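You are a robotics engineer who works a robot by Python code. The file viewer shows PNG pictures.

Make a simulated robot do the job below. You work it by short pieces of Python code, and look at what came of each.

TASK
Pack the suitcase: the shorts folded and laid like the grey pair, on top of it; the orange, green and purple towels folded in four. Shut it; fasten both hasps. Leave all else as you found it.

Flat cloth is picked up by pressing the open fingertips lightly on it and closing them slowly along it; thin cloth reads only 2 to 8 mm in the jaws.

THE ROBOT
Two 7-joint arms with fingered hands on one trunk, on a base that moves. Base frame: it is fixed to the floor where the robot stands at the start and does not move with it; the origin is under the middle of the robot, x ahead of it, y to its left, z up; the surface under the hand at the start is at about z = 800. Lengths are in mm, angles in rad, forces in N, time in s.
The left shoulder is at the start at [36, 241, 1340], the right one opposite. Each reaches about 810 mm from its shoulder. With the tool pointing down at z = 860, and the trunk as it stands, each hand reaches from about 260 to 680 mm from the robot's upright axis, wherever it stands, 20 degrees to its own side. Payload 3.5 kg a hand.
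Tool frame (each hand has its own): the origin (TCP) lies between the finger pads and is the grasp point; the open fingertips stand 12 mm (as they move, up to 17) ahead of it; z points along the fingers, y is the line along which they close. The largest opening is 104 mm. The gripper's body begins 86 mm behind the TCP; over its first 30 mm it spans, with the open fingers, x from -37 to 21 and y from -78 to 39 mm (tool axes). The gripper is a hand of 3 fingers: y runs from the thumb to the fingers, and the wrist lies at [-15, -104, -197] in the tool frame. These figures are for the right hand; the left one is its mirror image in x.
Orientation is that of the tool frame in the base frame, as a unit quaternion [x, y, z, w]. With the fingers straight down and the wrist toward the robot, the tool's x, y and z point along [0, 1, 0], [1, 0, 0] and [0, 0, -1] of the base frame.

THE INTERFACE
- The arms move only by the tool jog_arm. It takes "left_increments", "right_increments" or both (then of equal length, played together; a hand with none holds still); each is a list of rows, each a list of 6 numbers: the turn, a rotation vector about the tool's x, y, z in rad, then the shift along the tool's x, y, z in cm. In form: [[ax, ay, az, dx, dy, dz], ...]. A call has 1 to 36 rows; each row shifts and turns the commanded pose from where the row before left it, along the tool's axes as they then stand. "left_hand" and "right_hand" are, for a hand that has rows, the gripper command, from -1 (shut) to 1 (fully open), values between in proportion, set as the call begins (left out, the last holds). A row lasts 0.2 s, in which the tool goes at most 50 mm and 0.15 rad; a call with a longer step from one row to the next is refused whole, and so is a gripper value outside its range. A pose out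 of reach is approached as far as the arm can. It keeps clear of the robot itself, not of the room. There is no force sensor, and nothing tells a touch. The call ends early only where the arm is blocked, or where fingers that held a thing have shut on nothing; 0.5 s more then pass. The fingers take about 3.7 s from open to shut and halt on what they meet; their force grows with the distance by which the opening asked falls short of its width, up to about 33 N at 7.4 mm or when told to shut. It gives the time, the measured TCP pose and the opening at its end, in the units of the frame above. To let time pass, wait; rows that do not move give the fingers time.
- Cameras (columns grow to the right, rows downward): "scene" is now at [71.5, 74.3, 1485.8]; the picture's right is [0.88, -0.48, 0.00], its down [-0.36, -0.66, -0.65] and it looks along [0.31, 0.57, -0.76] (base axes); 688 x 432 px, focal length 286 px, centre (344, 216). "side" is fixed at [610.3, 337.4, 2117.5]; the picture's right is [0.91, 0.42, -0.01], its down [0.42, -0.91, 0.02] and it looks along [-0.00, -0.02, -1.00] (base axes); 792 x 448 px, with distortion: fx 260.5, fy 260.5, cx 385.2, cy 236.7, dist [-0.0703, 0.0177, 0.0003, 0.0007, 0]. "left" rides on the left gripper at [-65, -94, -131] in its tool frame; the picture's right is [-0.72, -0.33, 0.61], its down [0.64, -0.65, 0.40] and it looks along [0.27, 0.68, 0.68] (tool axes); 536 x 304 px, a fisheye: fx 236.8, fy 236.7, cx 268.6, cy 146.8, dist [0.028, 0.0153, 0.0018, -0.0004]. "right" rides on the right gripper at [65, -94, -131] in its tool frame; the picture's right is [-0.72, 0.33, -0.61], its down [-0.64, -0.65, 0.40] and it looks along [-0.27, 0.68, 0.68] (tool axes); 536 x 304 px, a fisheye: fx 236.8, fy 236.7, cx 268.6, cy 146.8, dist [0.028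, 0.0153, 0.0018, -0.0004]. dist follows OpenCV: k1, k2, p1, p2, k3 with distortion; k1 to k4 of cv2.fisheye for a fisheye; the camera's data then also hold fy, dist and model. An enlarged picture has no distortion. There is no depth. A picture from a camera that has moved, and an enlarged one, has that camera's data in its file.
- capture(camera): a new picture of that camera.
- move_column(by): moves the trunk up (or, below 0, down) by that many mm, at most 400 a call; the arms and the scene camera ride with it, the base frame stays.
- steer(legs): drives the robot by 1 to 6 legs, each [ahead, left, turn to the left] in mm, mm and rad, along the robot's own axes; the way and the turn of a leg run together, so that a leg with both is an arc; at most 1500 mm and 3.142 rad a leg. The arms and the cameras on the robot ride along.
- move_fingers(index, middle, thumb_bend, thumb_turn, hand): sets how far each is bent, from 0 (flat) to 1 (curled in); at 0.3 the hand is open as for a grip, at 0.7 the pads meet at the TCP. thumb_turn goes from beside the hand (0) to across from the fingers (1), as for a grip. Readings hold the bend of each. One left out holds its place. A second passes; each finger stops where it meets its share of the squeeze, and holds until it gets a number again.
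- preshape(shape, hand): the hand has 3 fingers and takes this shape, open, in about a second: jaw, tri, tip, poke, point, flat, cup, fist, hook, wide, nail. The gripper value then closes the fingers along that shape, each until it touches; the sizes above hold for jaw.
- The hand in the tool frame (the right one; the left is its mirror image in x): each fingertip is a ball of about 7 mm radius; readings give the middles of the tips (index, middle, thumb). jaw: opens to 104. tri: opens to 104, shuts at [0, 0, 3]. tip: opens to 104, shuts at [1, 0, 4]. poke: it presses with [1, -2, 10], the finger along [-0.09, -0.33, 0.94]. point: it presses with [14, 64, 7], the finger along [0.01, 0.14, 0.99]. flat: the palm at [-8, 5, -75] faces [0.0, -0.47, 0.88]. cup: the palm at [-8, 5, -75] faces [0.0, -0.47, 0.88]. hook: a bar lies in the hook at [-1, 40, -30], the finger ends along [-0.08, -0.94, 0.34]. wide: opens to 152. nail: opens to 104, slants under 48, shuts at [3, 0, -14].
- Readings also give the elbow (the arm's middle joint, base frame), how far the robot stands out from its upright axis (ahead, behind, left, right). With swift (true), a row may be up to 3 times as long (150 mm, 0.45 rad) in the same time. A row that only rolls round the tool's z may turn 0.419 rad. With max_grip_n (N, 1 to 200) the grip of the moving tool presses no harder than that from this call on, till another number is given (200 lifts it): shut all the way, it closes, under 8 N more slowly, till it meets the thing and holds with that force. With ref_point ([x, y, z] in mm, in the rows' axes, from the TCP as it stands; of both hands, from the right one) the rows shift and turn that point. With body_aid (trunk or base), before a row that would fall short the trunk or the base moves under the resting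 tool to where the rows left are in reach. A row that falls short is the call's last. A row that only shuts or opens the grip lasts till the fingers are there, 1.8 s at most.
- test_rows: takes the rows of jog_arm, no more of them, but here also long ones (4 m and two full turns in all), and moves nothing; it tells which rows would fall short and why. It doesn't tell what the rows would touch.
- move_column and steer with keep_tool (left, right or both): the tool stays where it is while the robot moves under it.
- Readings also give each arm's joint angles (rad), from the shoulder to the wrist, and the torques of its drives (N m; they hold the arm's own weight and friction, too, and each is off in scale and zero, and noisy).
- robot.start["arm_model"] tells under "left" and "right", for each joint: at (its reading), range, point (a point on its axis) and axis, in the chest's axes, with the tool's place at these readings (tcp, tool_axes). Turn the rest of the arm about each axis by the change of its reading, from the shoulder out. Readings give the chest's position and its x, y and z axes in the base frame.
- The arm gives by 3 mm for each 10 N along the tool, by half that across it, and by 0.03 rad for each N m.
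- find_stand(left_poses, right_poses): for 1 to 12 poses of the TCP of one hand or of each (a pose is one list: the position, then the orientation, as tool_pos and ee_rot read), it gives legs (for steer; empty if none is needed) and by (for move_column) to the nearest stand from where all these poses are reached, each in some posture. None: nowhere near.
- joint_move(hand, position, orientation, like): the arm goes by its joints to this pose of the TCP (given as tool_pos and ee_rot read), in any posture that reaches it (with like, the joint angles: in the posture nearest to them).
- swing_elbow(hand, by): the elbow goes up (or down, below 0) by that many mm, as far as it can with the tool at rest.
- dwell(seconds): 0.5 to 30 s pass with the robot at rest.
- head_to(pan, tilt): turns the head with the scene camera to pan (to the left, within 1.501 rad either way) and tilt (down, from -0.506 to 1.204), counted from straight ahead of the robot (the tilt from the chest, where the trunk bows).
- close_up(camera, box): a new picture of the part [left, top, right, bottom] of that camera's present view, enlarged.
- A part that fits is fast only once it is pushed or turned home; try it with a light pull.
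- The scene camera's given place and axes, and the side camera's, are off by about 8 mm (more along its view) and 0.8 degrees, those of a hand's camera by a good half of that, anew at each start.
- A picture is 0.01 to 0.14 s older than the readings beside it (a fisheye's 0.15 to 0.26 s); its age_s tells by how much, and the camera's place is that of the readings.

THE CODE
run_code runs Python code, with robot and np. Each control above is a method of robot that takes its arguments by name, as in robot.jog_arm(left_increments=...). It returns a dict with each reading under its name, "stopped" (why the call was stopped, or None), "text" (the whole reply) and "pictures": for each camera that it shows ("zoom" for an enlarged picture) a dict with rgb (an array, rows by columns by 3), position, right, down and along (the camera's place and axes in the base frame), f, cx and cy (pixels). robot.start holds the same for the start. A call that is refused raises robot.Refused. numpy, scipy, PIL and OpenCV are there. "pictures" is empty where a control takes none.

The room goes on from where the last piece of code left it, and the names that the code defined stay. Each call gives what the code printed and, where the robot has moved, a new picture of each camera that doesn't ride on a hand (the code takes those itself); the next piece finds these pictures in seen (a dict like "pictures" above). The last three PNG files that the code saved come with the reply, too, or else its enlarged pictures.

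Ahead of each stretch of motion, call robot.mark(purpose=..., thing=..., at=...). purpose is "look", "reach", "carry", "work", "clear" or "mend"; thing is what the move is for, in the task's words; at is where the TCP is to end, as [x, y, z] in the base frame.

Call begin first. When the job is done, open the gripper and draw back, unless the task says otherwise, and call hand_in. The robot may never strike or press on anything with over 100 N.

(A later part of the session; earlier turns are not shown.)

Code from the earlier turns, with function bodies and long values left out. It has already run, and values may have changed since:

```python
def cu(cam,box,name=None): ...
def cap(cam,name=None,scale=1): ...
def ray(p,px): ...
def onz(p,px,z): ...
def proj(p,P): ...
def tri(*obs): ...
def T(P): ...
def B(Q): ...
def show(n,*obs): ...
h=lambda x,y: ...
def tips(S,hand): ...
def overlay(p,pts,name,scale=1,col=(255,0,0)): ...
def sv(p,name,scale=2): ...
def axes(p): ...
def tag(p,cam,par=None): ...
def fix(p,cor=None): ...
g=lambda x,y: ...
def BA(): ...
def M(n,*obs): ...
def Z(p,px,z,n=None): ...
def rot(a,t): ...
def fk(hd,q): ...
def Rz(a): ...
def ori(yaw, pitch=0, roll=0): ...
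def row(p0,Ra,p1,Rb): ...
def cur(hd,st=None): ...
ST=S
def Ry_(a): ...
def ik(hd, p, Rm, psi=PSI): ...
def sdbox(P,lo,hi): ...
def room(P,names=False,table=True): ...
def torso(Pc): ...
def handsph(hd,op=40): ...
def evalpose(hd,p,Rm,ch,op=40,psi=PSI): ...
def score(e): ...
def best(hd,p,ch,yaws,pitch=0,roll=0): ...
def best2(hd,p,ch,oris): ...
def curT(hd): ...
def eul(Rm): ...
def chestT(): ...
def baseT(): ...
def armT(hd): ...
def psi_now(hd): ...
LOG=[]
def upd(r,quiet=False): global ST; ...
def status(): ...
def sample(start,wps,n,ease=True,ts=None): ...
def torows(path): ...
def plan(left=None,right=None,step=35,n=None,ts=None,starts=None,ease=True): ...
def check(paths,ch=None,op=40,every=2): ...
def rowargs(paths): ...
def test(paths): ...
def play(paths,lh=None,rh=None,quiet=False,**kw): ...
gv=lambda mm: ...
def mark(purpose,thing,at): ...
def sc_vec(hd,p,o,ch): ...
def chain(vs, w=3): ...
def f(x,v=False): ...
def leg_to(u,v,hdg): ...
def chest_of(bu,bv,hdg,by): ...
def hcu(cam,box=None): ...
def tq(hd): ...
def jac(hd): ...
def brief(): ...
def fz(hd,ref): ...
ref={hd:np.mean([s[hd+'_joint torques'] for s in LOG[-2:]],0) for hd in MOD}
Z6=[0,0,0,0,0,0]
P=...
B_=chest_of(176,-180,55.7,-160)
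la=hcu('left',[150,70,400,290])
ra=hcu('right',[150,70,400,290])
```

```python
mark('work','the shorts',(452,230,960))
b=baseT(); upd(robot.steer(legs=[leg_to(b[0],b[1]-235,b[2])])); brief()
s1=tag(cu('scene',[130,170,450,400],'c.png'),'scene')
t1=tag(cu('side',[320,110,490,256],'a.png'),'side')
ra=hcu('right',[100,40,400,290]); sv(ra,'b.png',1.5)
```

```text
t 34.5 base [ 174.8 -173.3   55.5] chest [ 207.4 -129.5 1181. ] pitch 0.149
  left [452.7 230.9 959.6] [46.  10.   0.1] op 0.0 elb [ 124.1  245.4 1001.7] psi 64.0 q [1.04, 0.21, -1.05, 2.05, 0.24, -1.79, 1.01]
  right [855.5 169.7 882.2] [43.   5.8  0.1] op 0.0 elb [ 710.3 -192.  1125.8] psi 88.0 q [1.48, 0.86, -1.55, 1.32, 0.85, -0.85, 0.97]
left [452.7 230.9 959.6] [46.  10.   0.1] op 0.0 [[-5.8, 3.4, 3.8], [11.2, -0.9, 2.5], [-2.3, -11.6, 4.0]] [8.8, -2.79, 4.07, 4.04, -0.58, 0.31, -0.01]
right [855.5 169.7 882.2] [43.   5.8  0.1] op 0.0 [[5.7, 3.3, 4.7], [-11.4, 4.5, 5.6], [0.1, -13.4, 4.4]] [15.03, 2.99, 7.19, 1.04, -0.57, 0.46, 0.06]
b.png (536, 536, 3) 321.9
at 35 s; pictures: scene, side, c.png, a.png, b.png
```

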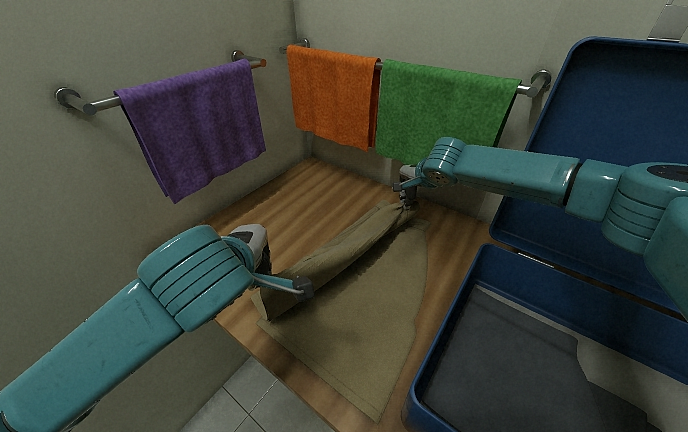

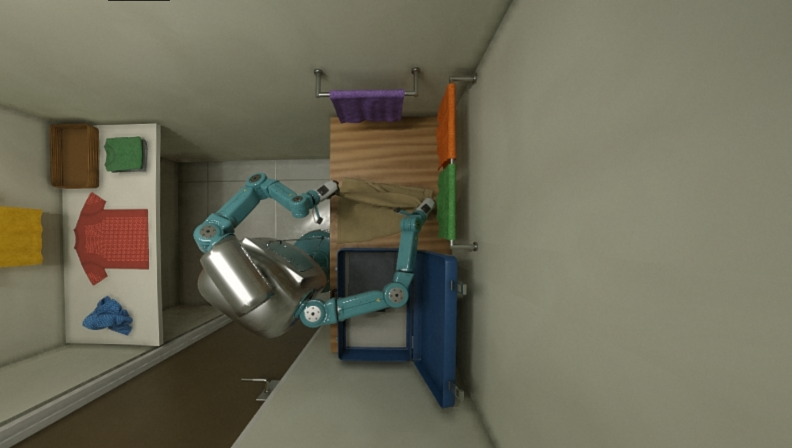

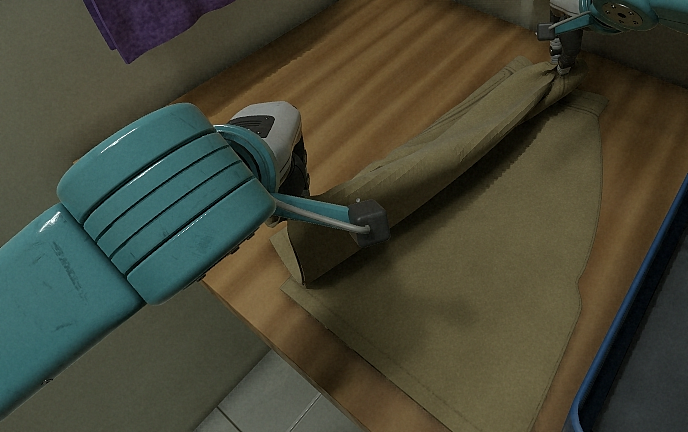

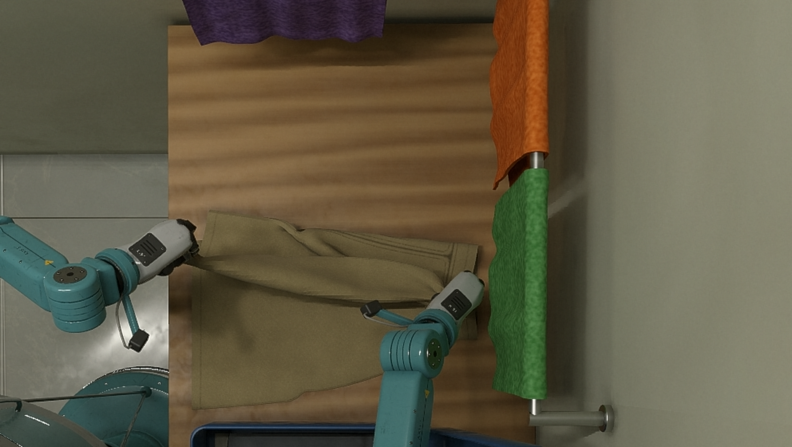

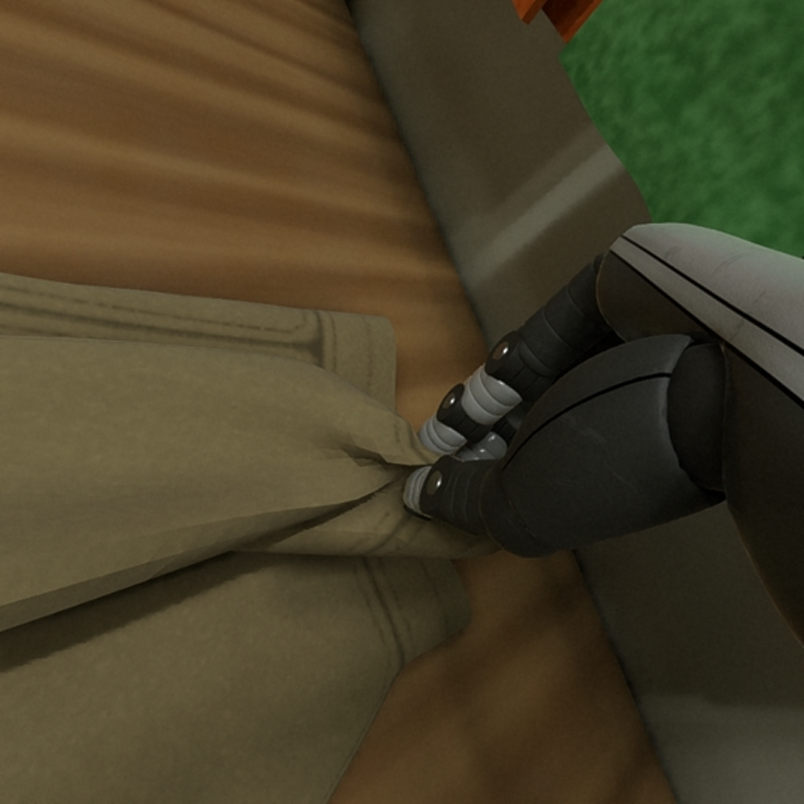

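```python
for n,px in dict(foldwaist=(388,316),seamtop=(315,335),waistR=(470,622),wbR=(402,668),fold2=(0,274)).items(): Z(ra,g(*px),812,n)
for n,px in dict(foldwaist=(478,244),hemRo=(192,409),hemLi=(210,212),notch=(300,392),waistR=(477,336),crotch=(305,229)).items(): Z(t1,px,810,n)
for n,px in dict(hemRi=(282,288),waistR=(608,98)).items(): Z(s1,px,808,n)
t2=tag(cu('side',[345,165,445,225],'a.png'),'side')
la=hcu('left',[200,40,536,300]); sv(la,'b.png',1.5)
```

```text
foldwaist [910.1 263.8 812. ]
seamtop [860.8 251.6 812. ]
waistR [895.7 104.5 812. ]
wbR [856.3 103.9 812. ]
fold2 [750.4 275.8 812. ]
foldwaist [901.4 263.4 810. ]
hemRo [424.2 -12.1 810. ]
hemLi [455.1 317.3 810. ]
notch [605.9  16.9 810. ]
waistR [900.6 110.8 810. ]
crotch [613.9 288.7 810. ]
hemRi [426.6 264.3 808. ]
waistR [903.7 108.4 808. ]
b.png (536, 536, 3) 125.0
at 35 s; pictures: a.png, b.png
```

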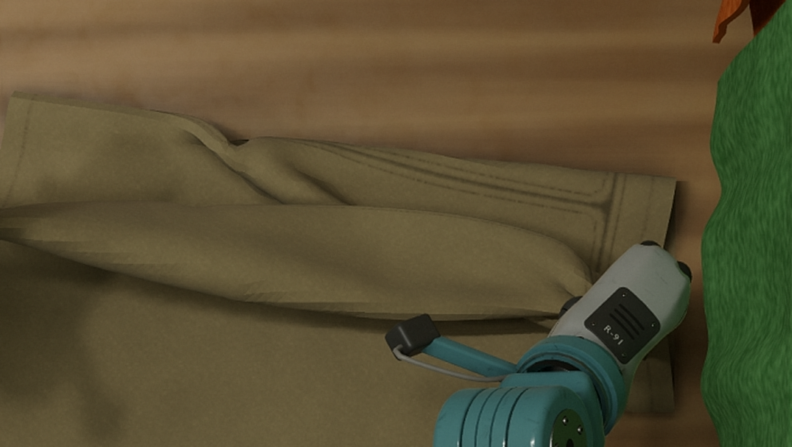

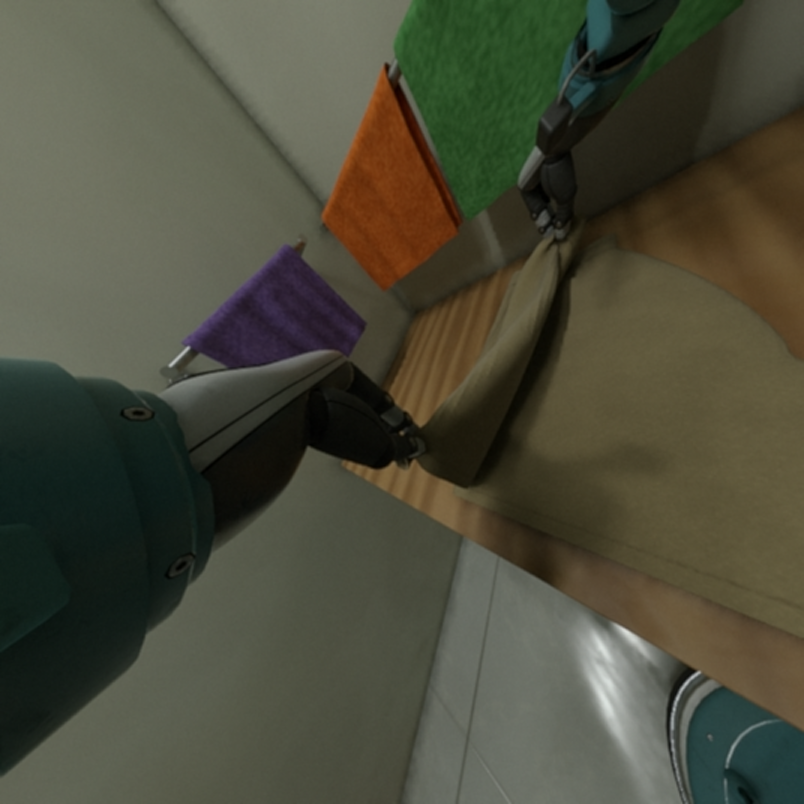

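```python
P=plan(left=[((454,272,1015),(46,20))],right=[((848,235,930),(43,16)),((846,312,942),(43,22))],step=20,ts=None)
check(P,every=3); t=test(P); print(t)
if t.startswith('every'):
    mark('mend','the shorts',(846,312,942))
    play(P)
    t2=tag(cu('side',[330,145,460,235],'a.png'),'side')
    ra=hcu('right',[100,40,400,290]); sv(ra,'b.png',1.5)
    s1=tag(cu('scene',[200,150,470,400],'c.png'),'scene')
```

```text
left 10 rows
   0 [453. 231. 960.] [46. 10.  0.] hand 187 q4 2.05 psi ok 28..176 | joints 28..176
   3 [453. 241. 974.] [46. 13.  0.] hand 198 q4 2.07 psi ok 24..176 | joints 24..176
   6 [454. 257. 994.] [46. 16.  0.] hand 214 q4 2.08 psi ok 24..172 | joints 24..172
   9 [ 454.  270. 1012.] [46. 19.  0.] hand 228 q4 2.10 psi ok 24..172 | joints 24..172
   10 [ 454.  272. 1015.] [46. 20.  0.] hand 227 q4 2.10 psi ok 20..172 | joints 20..172
right 10 rows
   0 [855. 170. 882.] [43.  6.  0.] hand 7 q4 1.31 psi ok -148..-116 -68..-36 -12..124 | joints -148..-116 -68..124
   3 [851. 198. 910.] [43. 11.  0.] hand 9 q4 1.33 psi ok -144..-128 -60..-28 -12..128 | joints -144..-128 -60..128
   6 [847. 248. 934.] [43. 17.  0.] hand 16 q4 1.24 psi ok -140..-132 -52..132 | joints -140..-132 -52..132
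   9 [846. 301. 942.] [43. 21.  0.] hand 18 q4 1.01 psi ok -140..-128 -52..136 | joints -140..-128 -52..136
   10 [846. 312. 942.] [43. 22.  0.] hand 18 q4 0.94 psi ok -140..-124 -56..140 | joints -140..-124 -56..140
every row is in reach
t 37.7 base [ 174.8 -173.8   55.5] chest [ 207.5 -129.6 1180.6] pitch 0.149
  left [ 454.   272.1 1014.5] [46.3 20.  -0.1] op 0.0 elb [ 111.9  263.7 1019.4] psi 64.0 q [1.1, 0.28, -0.99, 2.1, 0.2, -1.72, 0.97]
  right [845.8 311.4 941.9] [43.1 22.1 -0.2] op 0.0 elb [ 667.2  -85.8 1124.2] psi 88.0 q [1.52, 0.48, -1.51, 0.95, 0.54, -0.77, 1.15]
  err left [-0.   0.1 -0.5]
  err right [-0.2 -0.6 -0.1]
b.png (536, 536, 3) 321.9
at 38 s; pictures: scene, side, a.png, b.png, c.png
```

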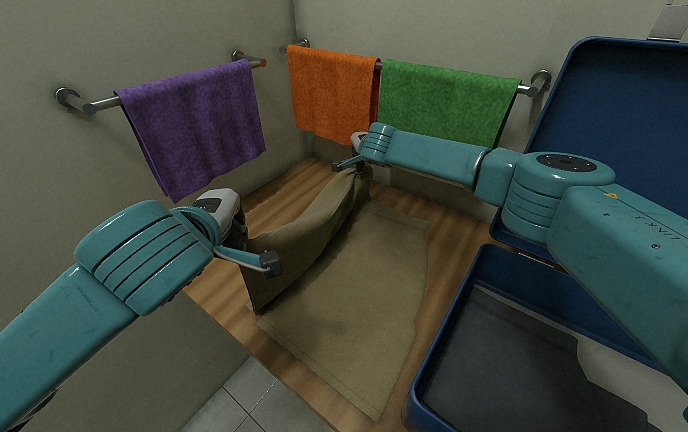

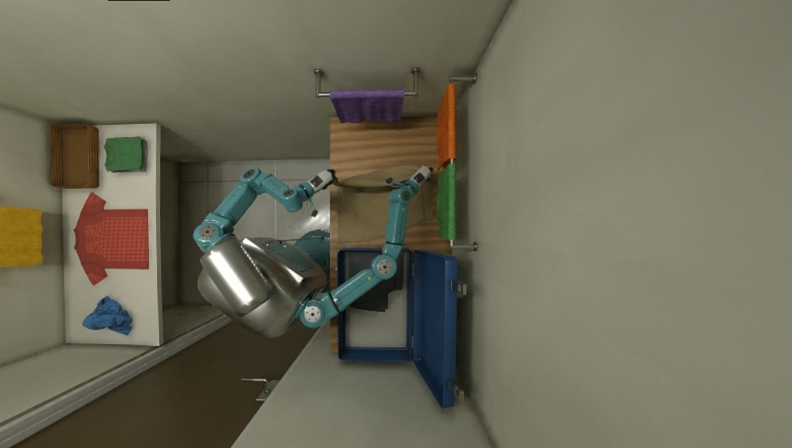

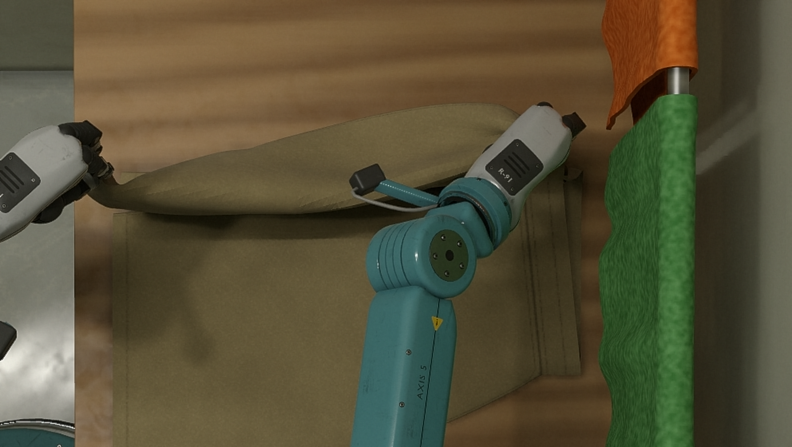

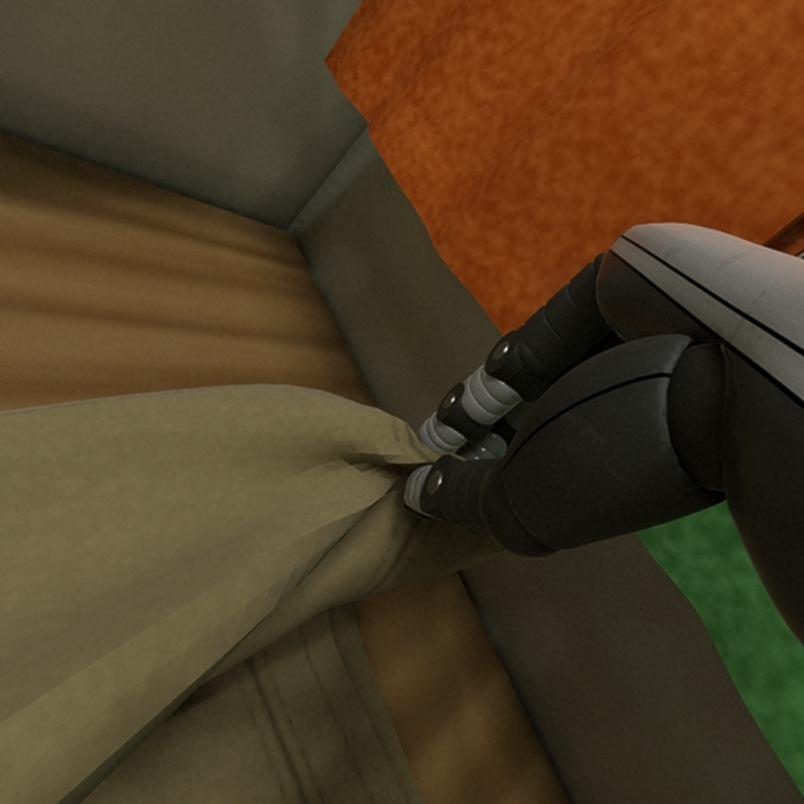

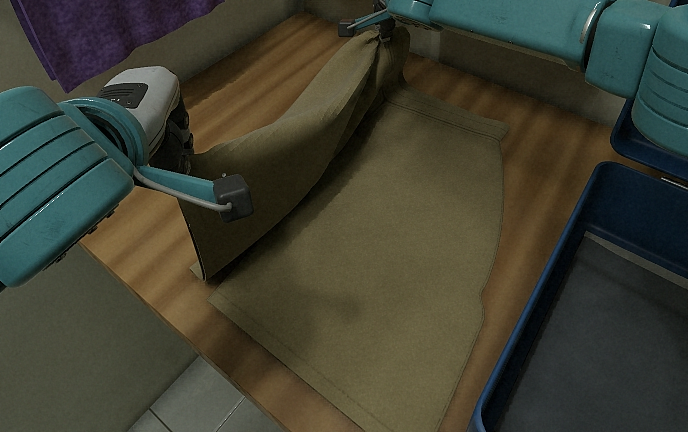

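```python
P=plan(left=[((450,165,925),(41,8)),((448,62,836),(36,0))],right=[((853,247,886),(43,20)),((859,184,830),(43,16))],step=22,ts=[0,.5,1])
check(P,every=3); t=test(P); print(t)
if t.startswith('every'):
    mark('work','the shorts',(448,62,836))
    play(P)
    t2=tag(cu('side',[330,160,460,250],'a.png'),'side')
    ra=hcu('right',[100,40,400,290]); sv(ra,'b.png',1.5)
    s1=tag(cu('scene',[220,170,490,432],'c.png'),'scene')
```

```text
left 16 rows
   0 [ 454.  272. 1014.] [46. 20. -0.] hand 227 q4 2.10 psi ok 20..172 | joints 20..172
   3 [453. 243. 990.] [45. 17.  0.] hand 203 q4 2.12 psi ok 24..176 | joints 24..176
   6 [451. 198. 953.] [43. 12.  0.] hand 162 q4 2.12 psi ok -180..-176 28..176 | joints -180..-176 28..176
   9 [450. 148. 911.] [40.  7.  0.] hand 115 q4 2.10 psi ok 32..176 | joints 32..176
   12 [449. 102. 871.] [38.  3.  0.] hand 74 q4 2.06 psi ok 36..164 | joints 36..164
   15 [448.  69. 842.] [36.  1.  0.] hand 50 q4 2.00 psi ok 36..156 | joints 36..156
   16 [448.  62. 836.] [36. -0.  0.] hand 45 q4 1.99 psi ok 36..152 | joints 36..152
right 16 rows
   0 [846. 311. 942.] [43. 22. -0.] hand 19 q4 0.95 psi ok -140..-124 -56..140 | joints -140..-124 -56..140
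   3 [848. 294. 927.] [43. 22. -0.] hand 18 q4 1.03 psi ok -140..-128 -56..136 | joints -140..-128 -56..136
   6 [851. 267. 904.] [43. 21. -0.] hand 16 q4 1.13 psi ok -140..-128 -56..136 | joints -140..-128 -56..136
   9 [854. 237. 877.] [43. 19.  0.] hand 22 q4 1.20 psi ok -140..-128 -56..-36 0..132 | joints -140..-128 -56..132
   12 [857. 209. 852.] [43. 18. -0.] hand 29 q4 1.25 psi ok -144..-124 -60..-48 16..132 | joints -144..-124 -60..132
   15 [859. 188. 834.] [43. 16.  0.] hand 41 q4 1.28 psi ok -144..-120 -64..-56 16..128 | joints -144..-120 -64..128
   16 [859. 184. 830.] [43. 16.  0.] hand 43 q4 1.28 psi ok -144..-116 -64..-56 16..92 100..128 | joints -144..-116 -64..128
every row is in reach
t 41.6 base [ 174.8 -173.8   55.5] chest [ 207.3 -129.5 1181. ] pitch 0.149
  left [447.   62.7 836. ] [36.   0.3  0.1] op 0.0 elb [139.6 168.4 941.2] psi 64.0 q [0.8, 0.04, -1.38, 1.99, 0.08, -1.76, 1.13]
  right [858.2 184.7 830.7] [43.  16.2  0.4] op 0.0 elb [ 700.4 -189.7 1088. ] psi 88.0 q [1.31, 0.82, -1.54, 1.28, 0.41, -0.69, 1.31]
  err left [-1.   0.7  0. ]
  err right [-0.8  0.7  0.7]
b.png (536, 536, 3) 321.9
at 42 s; pictures: scene, side, a.png, b.png, c.png
```

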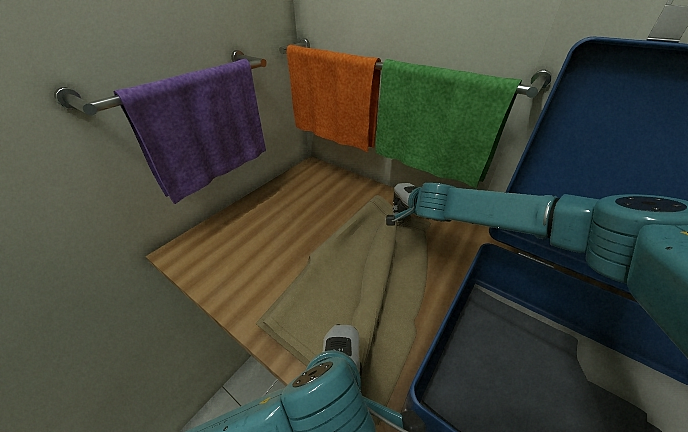

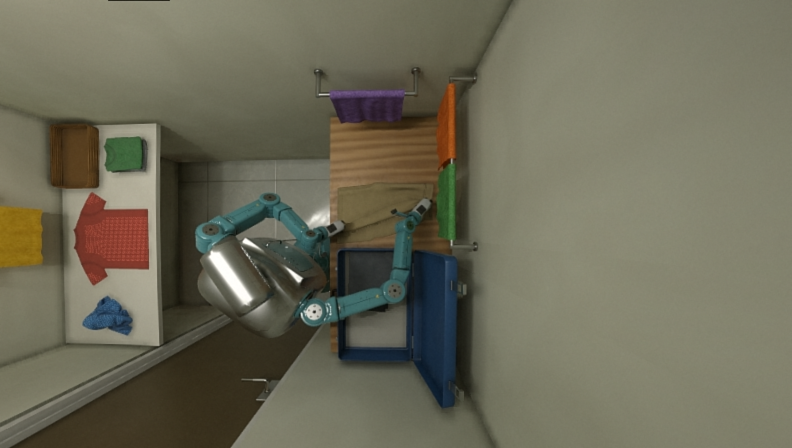

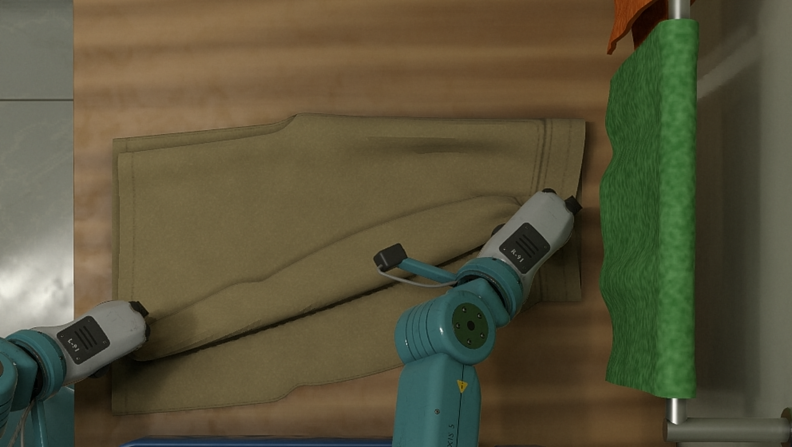

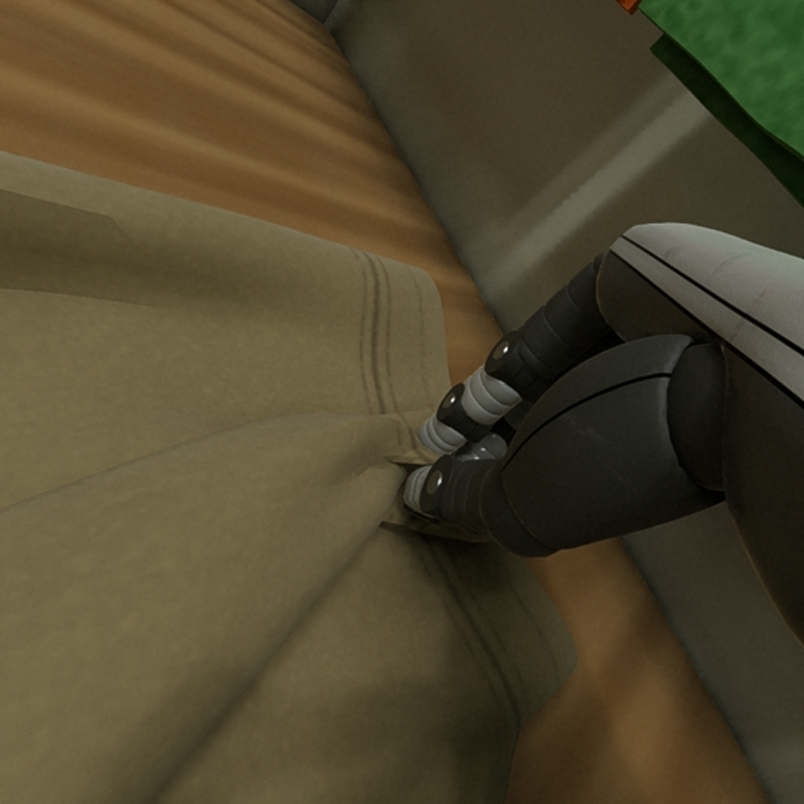

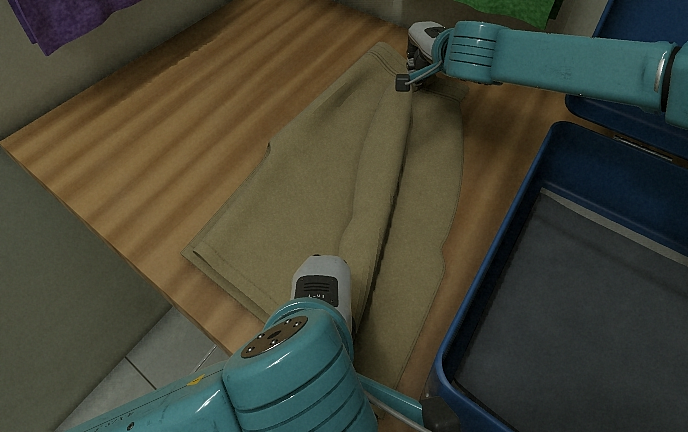

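```python
mark('clear','the shorts',(445,50,880))
P=plan(left=[((447,60,838),(36,0)),((446,52,878),(36,0))],right=[((858,181,833),(43,16)),((852,172,872),(43,10))],n=9,ts=[0,.45,1])
play(P,lh=gv(50),rh=gv(50),max_grip_n=12)
t2=tag(cu('side',[330,160,460,250],'a.png'),'side')
ra=hcu('right',[60,20,400,300]); sv(ra,'b.png',1.5)
s1=tag(cu('scene',[220,170,490,432],'c.png'),'scene')
```

```text
t 43.8 base [ 174.8 -173.8   55.5] chest [ 207.4 -129.5 1180.9] pitch 0.149
  left [445.7  51.8 877.6] [35.9 -0.4  0.1] op 50.4 elb [161.1 162.4 949.5] psi 59.99999999999999 q [0.83, -0.03, -1.33, 2.05, 0.12, -1.9, 1.1]
  right [852.  171.8 871.1] [42.7  9.6 -0.1] op 50.6 elb [ 709.5 -197.5 1116.2] psi 88.0 q [1.43, 0.87, -1.54, 1.37, 0.69, -0.82, 1.1]
  err left [-0.3 -0.2 -0.4]
  err right [ 0.  -0.2 -0.9]
b.png (536, 536, 3) 256.8
at 44 s; pictures: scene, side, a.png, b.png, c.png
```

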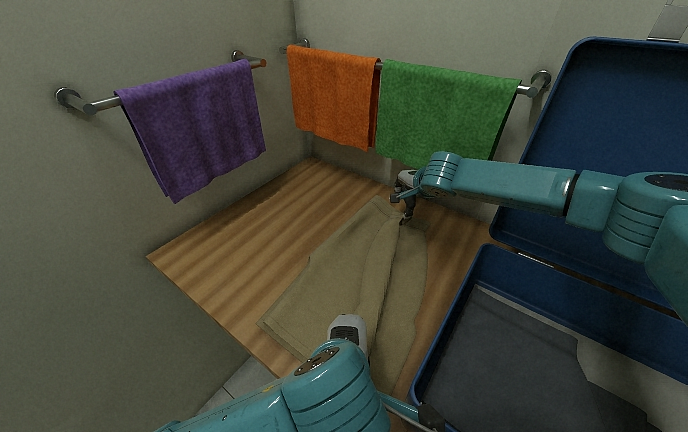

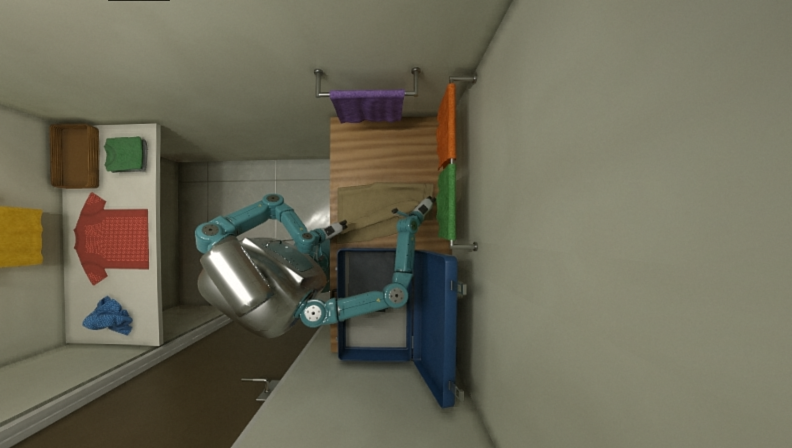

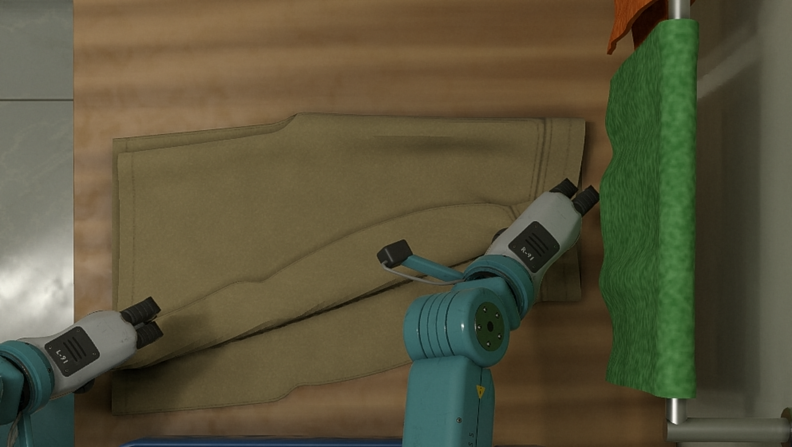

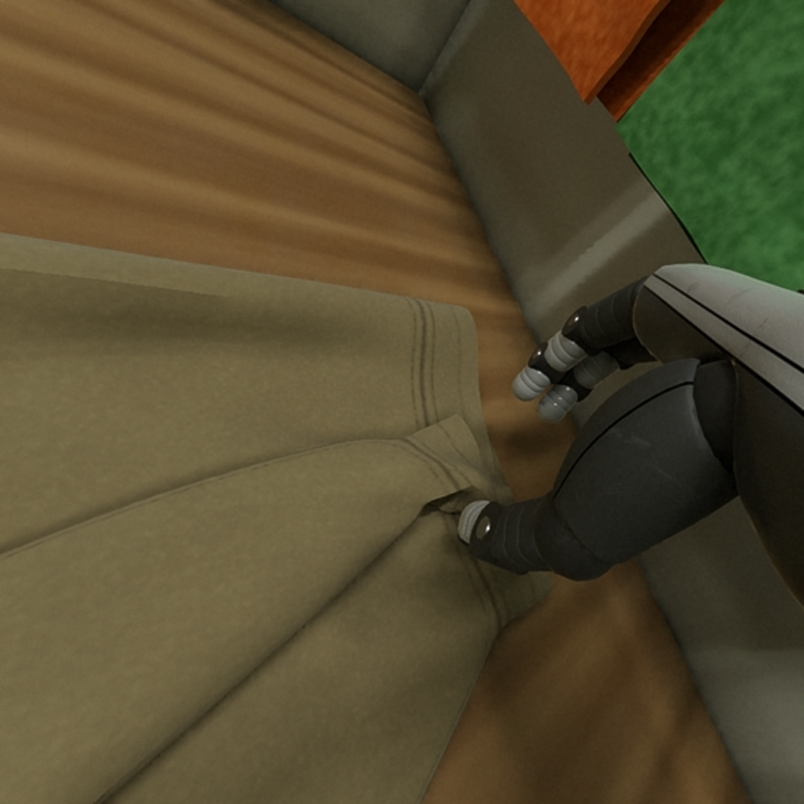

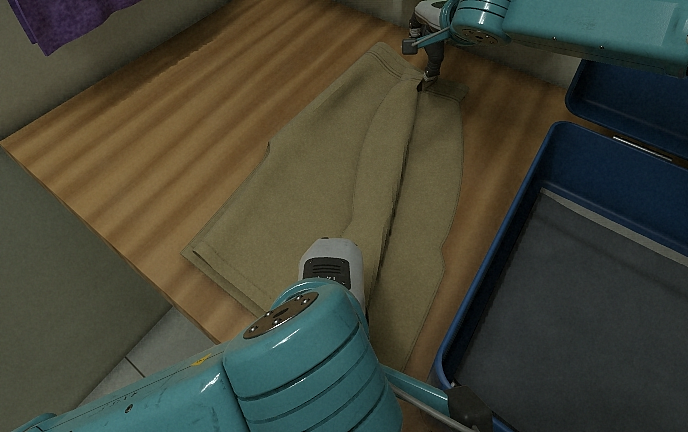

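```python
la=hcu('left',[170,20,480,290]); sv(la,'a.png',2)
s2=tag(cu('scene',[340,190,440,290],'b.png'),'scene')
s3=tag(cu('scene',[250,270,420,380],'c.png'),'scene')
for n,px in dict(e0=(165,315),e1=(262,281),e2=(330,245),e3=(400,215),e4=(470,203),e5=(513,207),f0=(135,367),f1=(260,330),f2=(400,285),f3=(460,268)).items(): Z(t2,px,816,n)
```

```text
a.png (536, 536, 3) 286.3
e0 [479.2  89.4 816. ]
e1 [577.8 123.9 816. ]
e2 [646.6 160.3 816. ]
e3 [717.2 190.5 816. ]
e4 [787.7 202.5 816. ]
e5 [830.9 198.5 816. ]
f0 [448.6  36.6 816. ]
f1 [575.8  74.3 816. ]
f2 [717.4 120.  816. ]
f3 [777.9 137.1 816. ]
at 44 s; pictures: a.png, b.png, c.png
```

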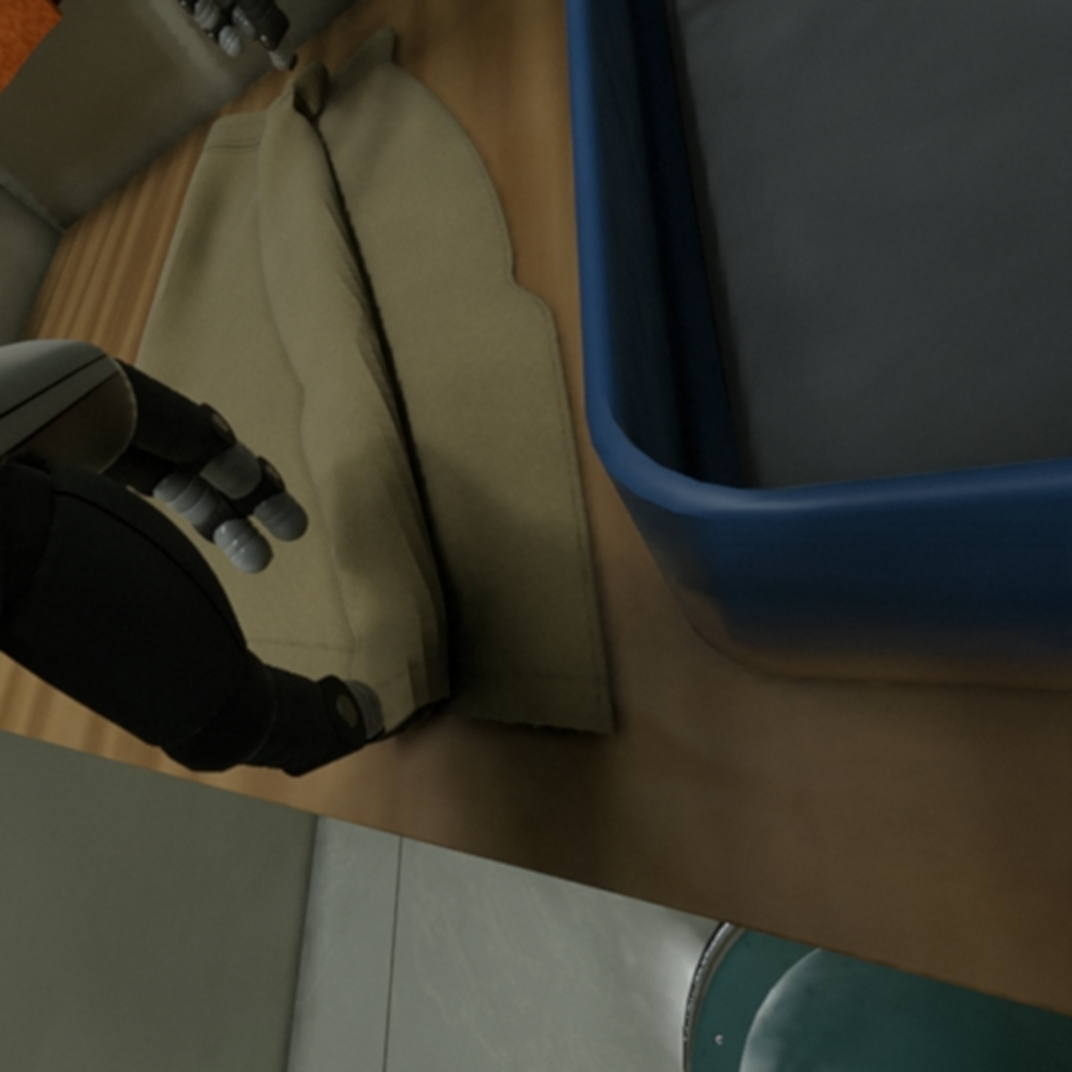

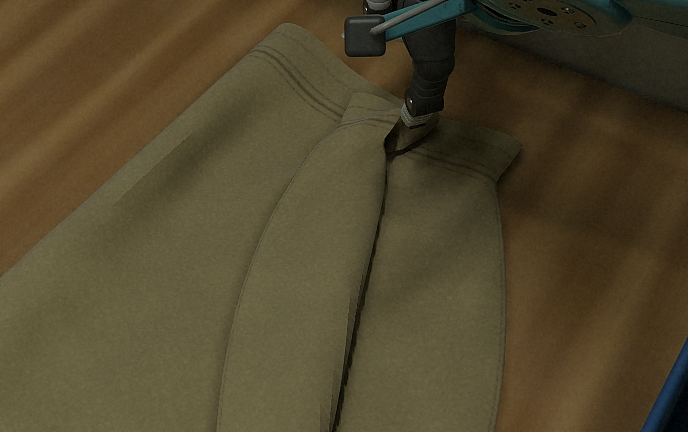

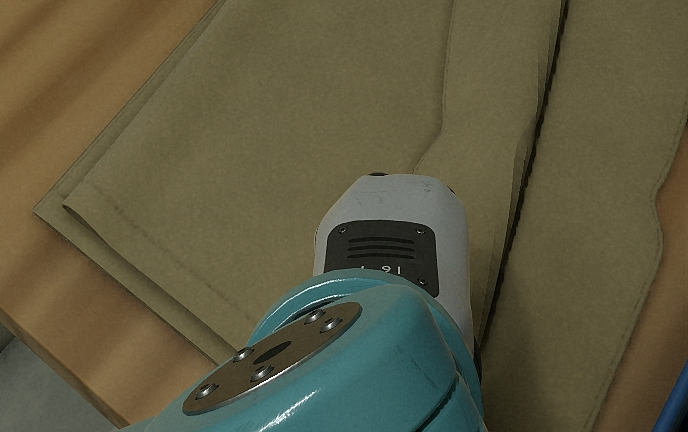

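```python
M('flap notch',(t2,(275,281)),(s3,(443,128)),(la,h(304,390)))
M('flap waist corner',(s2,(355,92)),(ra,g(456,414)))
M('flap wb seam',(s2,(341,122)),(ra,g(404,438)),(t2,(513,207)))
M('B inner hem',(s3,(64,202)),(t2,(117,153)))
M('A inner hem',(s3,(33,211)),(t2,(112,139)))
M('A outer hem',(la,h(613,731)),(t2,(113,415)))
M('A notch',(la,h(514,280)),(t2,(299,386)),(s3,(657,192)))
M('A wbR',(s2,(497,180)),(ra,g(497,628)))
M('B wb fold',(s2,(258,47)),(ra,g(420,297)),(t2,(541,118)))
```

```text
flap notch [587.3 126.5 807.2] [3.6, 2.4, 3.4]
flap waist corner [857.9 203.1 831.7] [0.0, 0.0]
flap wb seam [828.9 196.8 828.8] [1.3, 1.8, 0.7]
B inner hem [432.9 251.1 819.9] [2.0, 2.0]
A inner hem [424.5 268.1 805.2] [1.4, 1.4]
A outer hem [425.5 -13.  811.3] [0.6, 0.6]
A notch [615.6  17.2 806.6] [1.5, 0.8, 2.1]
A wbR [856.8 103.2 810.9] [0.7, 0.7]
B wb fold [859.2 280.  833.1] [3.1, 2.3, 5.3]
at 44 s; pictures: none, as the robot has not moved
```

```python
P=plan(left=[((520,100,862),(23,0)),((540,106,845),(20,0)),((540,106,823),(20,0))],right=[((775,188,864),(14,2)),((758,188,846),(8,0)),((758,188,823),(8,0))],n=12,ts=[0,.55,.78,1])
P2=plan(left=[((563,28,823),(18,0))],right=[((790,80,823),(8,0))],n=9,starts={k:v[-1] for k,v in P.items()})
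PP={k:P[k]+P2[k][1:] for k in P}
check(PP,op=104,every=4); t=test(PP); print(t)
if t.startswith('every'):
    mark('mend','the shorts',(540,106,823))
    play(P,lh=1,rh=1); brief()
    ra=hcu('right',[100,40,400,300]); sv(ra,'b.png',1.5)
    la=hcu('left',[150,40,450,300]); sv(la,'a.png',1.5)
```

```text
left 21 rows
   0 [446.  52. 878.] [36. -0.  0.] hand 54 q4 2.05 psi ok 44..152 | joints 44..152
   4 [490.  84. 872.] [29. -0.  0.] hand 72 q4 1.88 psi ok 44..160 | joints 44..160
   8 [537. 105. 851.] [21. -0.  0.] hand 61 q4 1.64 psi ok 44..160 | joints 44..160
   12 [540. 106. 823.] [20. -0.  0.] hand 39 q4 1.58 psi ok 44..156 | joints 44..156
   16 [550.  73. 823.] [19. -0.  0.] hand 23 q4 1.55 psi ok 52..148 | joints 52..148
   20 [561.  33. 823.] [18. -0.  0.] hand 25 q4 1.49 psi ok 64..132 | joints 64..132
   21 [563.  28. 823.] [18. -0.  0.] hand 26 q4 1.48 psi ok 68..132 | joints 68..132
right 21 rows
   0 [852. 172. 871.] [43. 10. -0.] hand 17 q4 1.37 psi ok -144..-124 -60..-44 -8..128 | joints -144..-124 -60..128
   4 [805. 184. 869.] [27.  6.  0.] hand 53 q4 1.43 psi ok 4..132 | joints -36..132
   8 [761. 188. 853.] [10.  1.  0.] hand 95 q4 1.36 psi ok 20..140 | joints -28..140
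   12 [758. 188. 823.] [ 8. -0.  0.] hand 114 q4 1.29 psi ok 20..140 | joints -28..140
   16 [772. 142. 823.] [ 8. -0.  0.] hand 102 q4 1.48 psi ok 28..132 | joints -28..132
   20 [788.  87. 823.] [ 8. -0.  0.] hand 72 q4 1.64 psi ok 12..128 | joints -28..128
   21 [790.  80. 823.] [ 8. -0.  0.] hand 66 q4 1.66 psi ok 8..128 | joints -28..128
every row is in reach
t 46.6 base [ 174.8 -173.8   55.5] chest [ 207.3 -129.7 1181.1] pitch 0.149
  left [540.5 105.4 823.8] [20.  -0.  -0.3] op 98.1 elb [182.2 197.6 992.2] psi 72.0 q [1.03, -0.02, -1.38, 1.58, 0.39, -1.31, 0.87]
  right [758.8 187.9 822.9] [ 8.2  0.2 -0.1] op 96.8 elb [ 671.5 -113.7 1083.8] psi 88.0 q [1.36, 0.55, -1.51, 1.29, 0.65, -1.42, 1.7]
  err left [ 0.5 -0.6  0.8]
  err right [ 0.8 -0.1 -0.1]
left [540.5 105.4 823.8] [20.  -0.  -0.3] op 98.1 [[-6.2, 58.9, 2.4], [10.9, 58.5, 3.8], [-0.3, -59.6, 1.1]] [8.31, -4.72, 4.17, 4.65, -0.46, 0.41, 0.0]
right [758.8 187.9 822.9] [ 8.2  0.2 -0.1] op 96.8 [[5.8, 59.3, 3.5], [-10.7, 59.3, 4.2], [0.3, -59.3, 1.7]] [14.25, 2.19, 6.37, 1.71, -0.63, 0.1, 0.16]
b.png (536, 536, 3) 315.2
a.png (536, 536, 3) 310.0
at 48 s; pictures: scene, side, b.png, a.png
```

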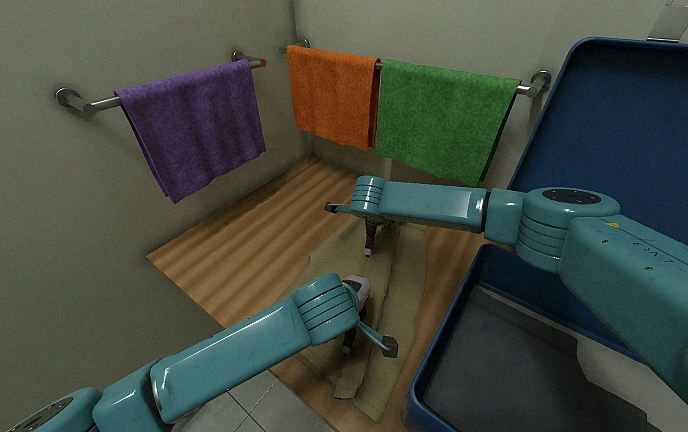

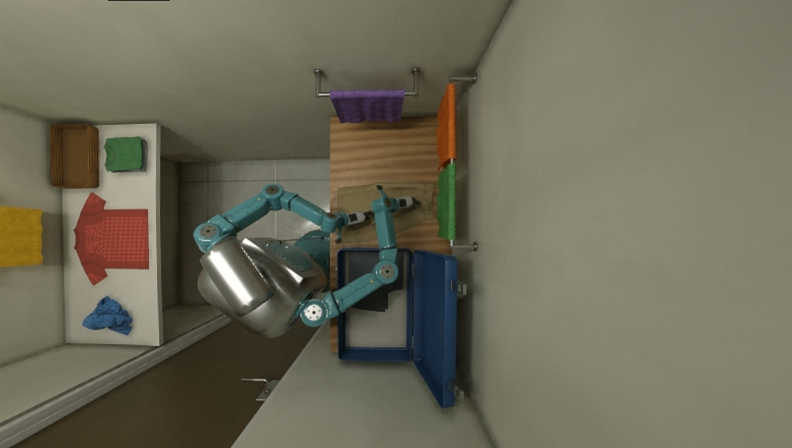

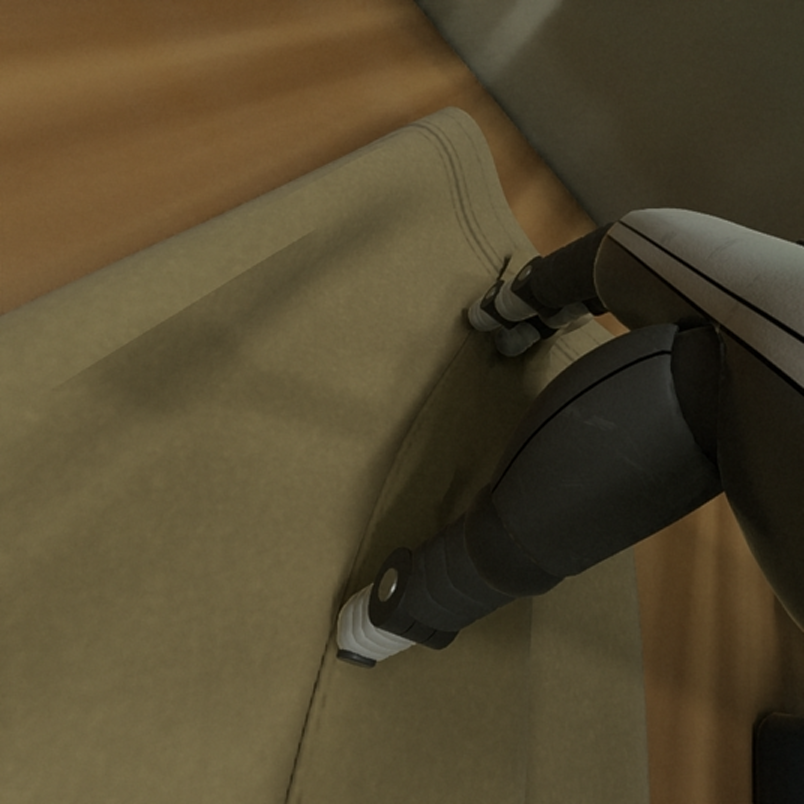

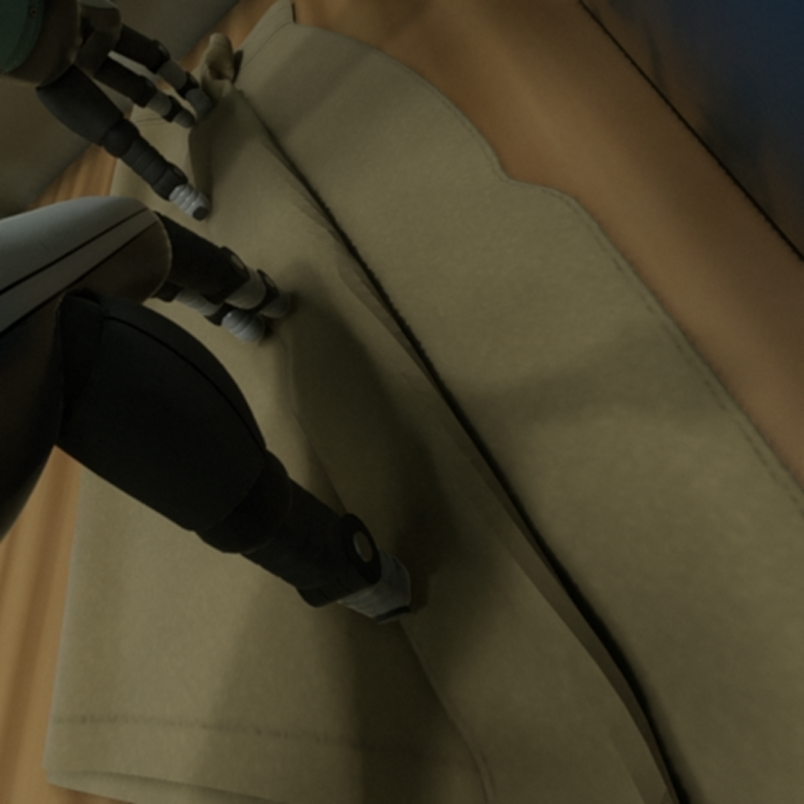

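```python
mark('mend','the shorts',(553,62,822))
P=plan(left=[((553,62,822),(19,0))],right=[((774,130,822),(8,0))],n=5)
play(P,quiet=True); brief()
ra=hcu('right',[100,40,400,300]); sv(ra,'b.png',1.5)
la=hcu('left',[150,40,450,300]); sv(la,'a.png',1.5)
t2=tag(cu('side',[330,160,460,250],'c.png'),'side')
```

```text
left [552.6  61.7 821.4] [18.8 -0.   0. ] op 98.1 [[-6.2, 58.9, 2.4], [10.9, 58.5, 3.8], [-0.3, -59.6, 1.1]] [8.2, -5.33, 4.29, 4.07, -0.35, 0.35, 0.0]
right [773.8 130.9 822.3] [ 7.8 -0.2 -0.3] op 96.6 [[5.8, 59.3, 3.5], [-10.7, 59.3, 4.2], [0.3, -59.3, 1.7]] [13.67, 2.54, 6.69, 1.4, -0.63, -0.05, 0.08]
b.png (536, 536, 3) 315.2
a.png (536, 536, 3) 310.0
at 53 s; pictures: scene, side, b.png, a.png, c.png
```

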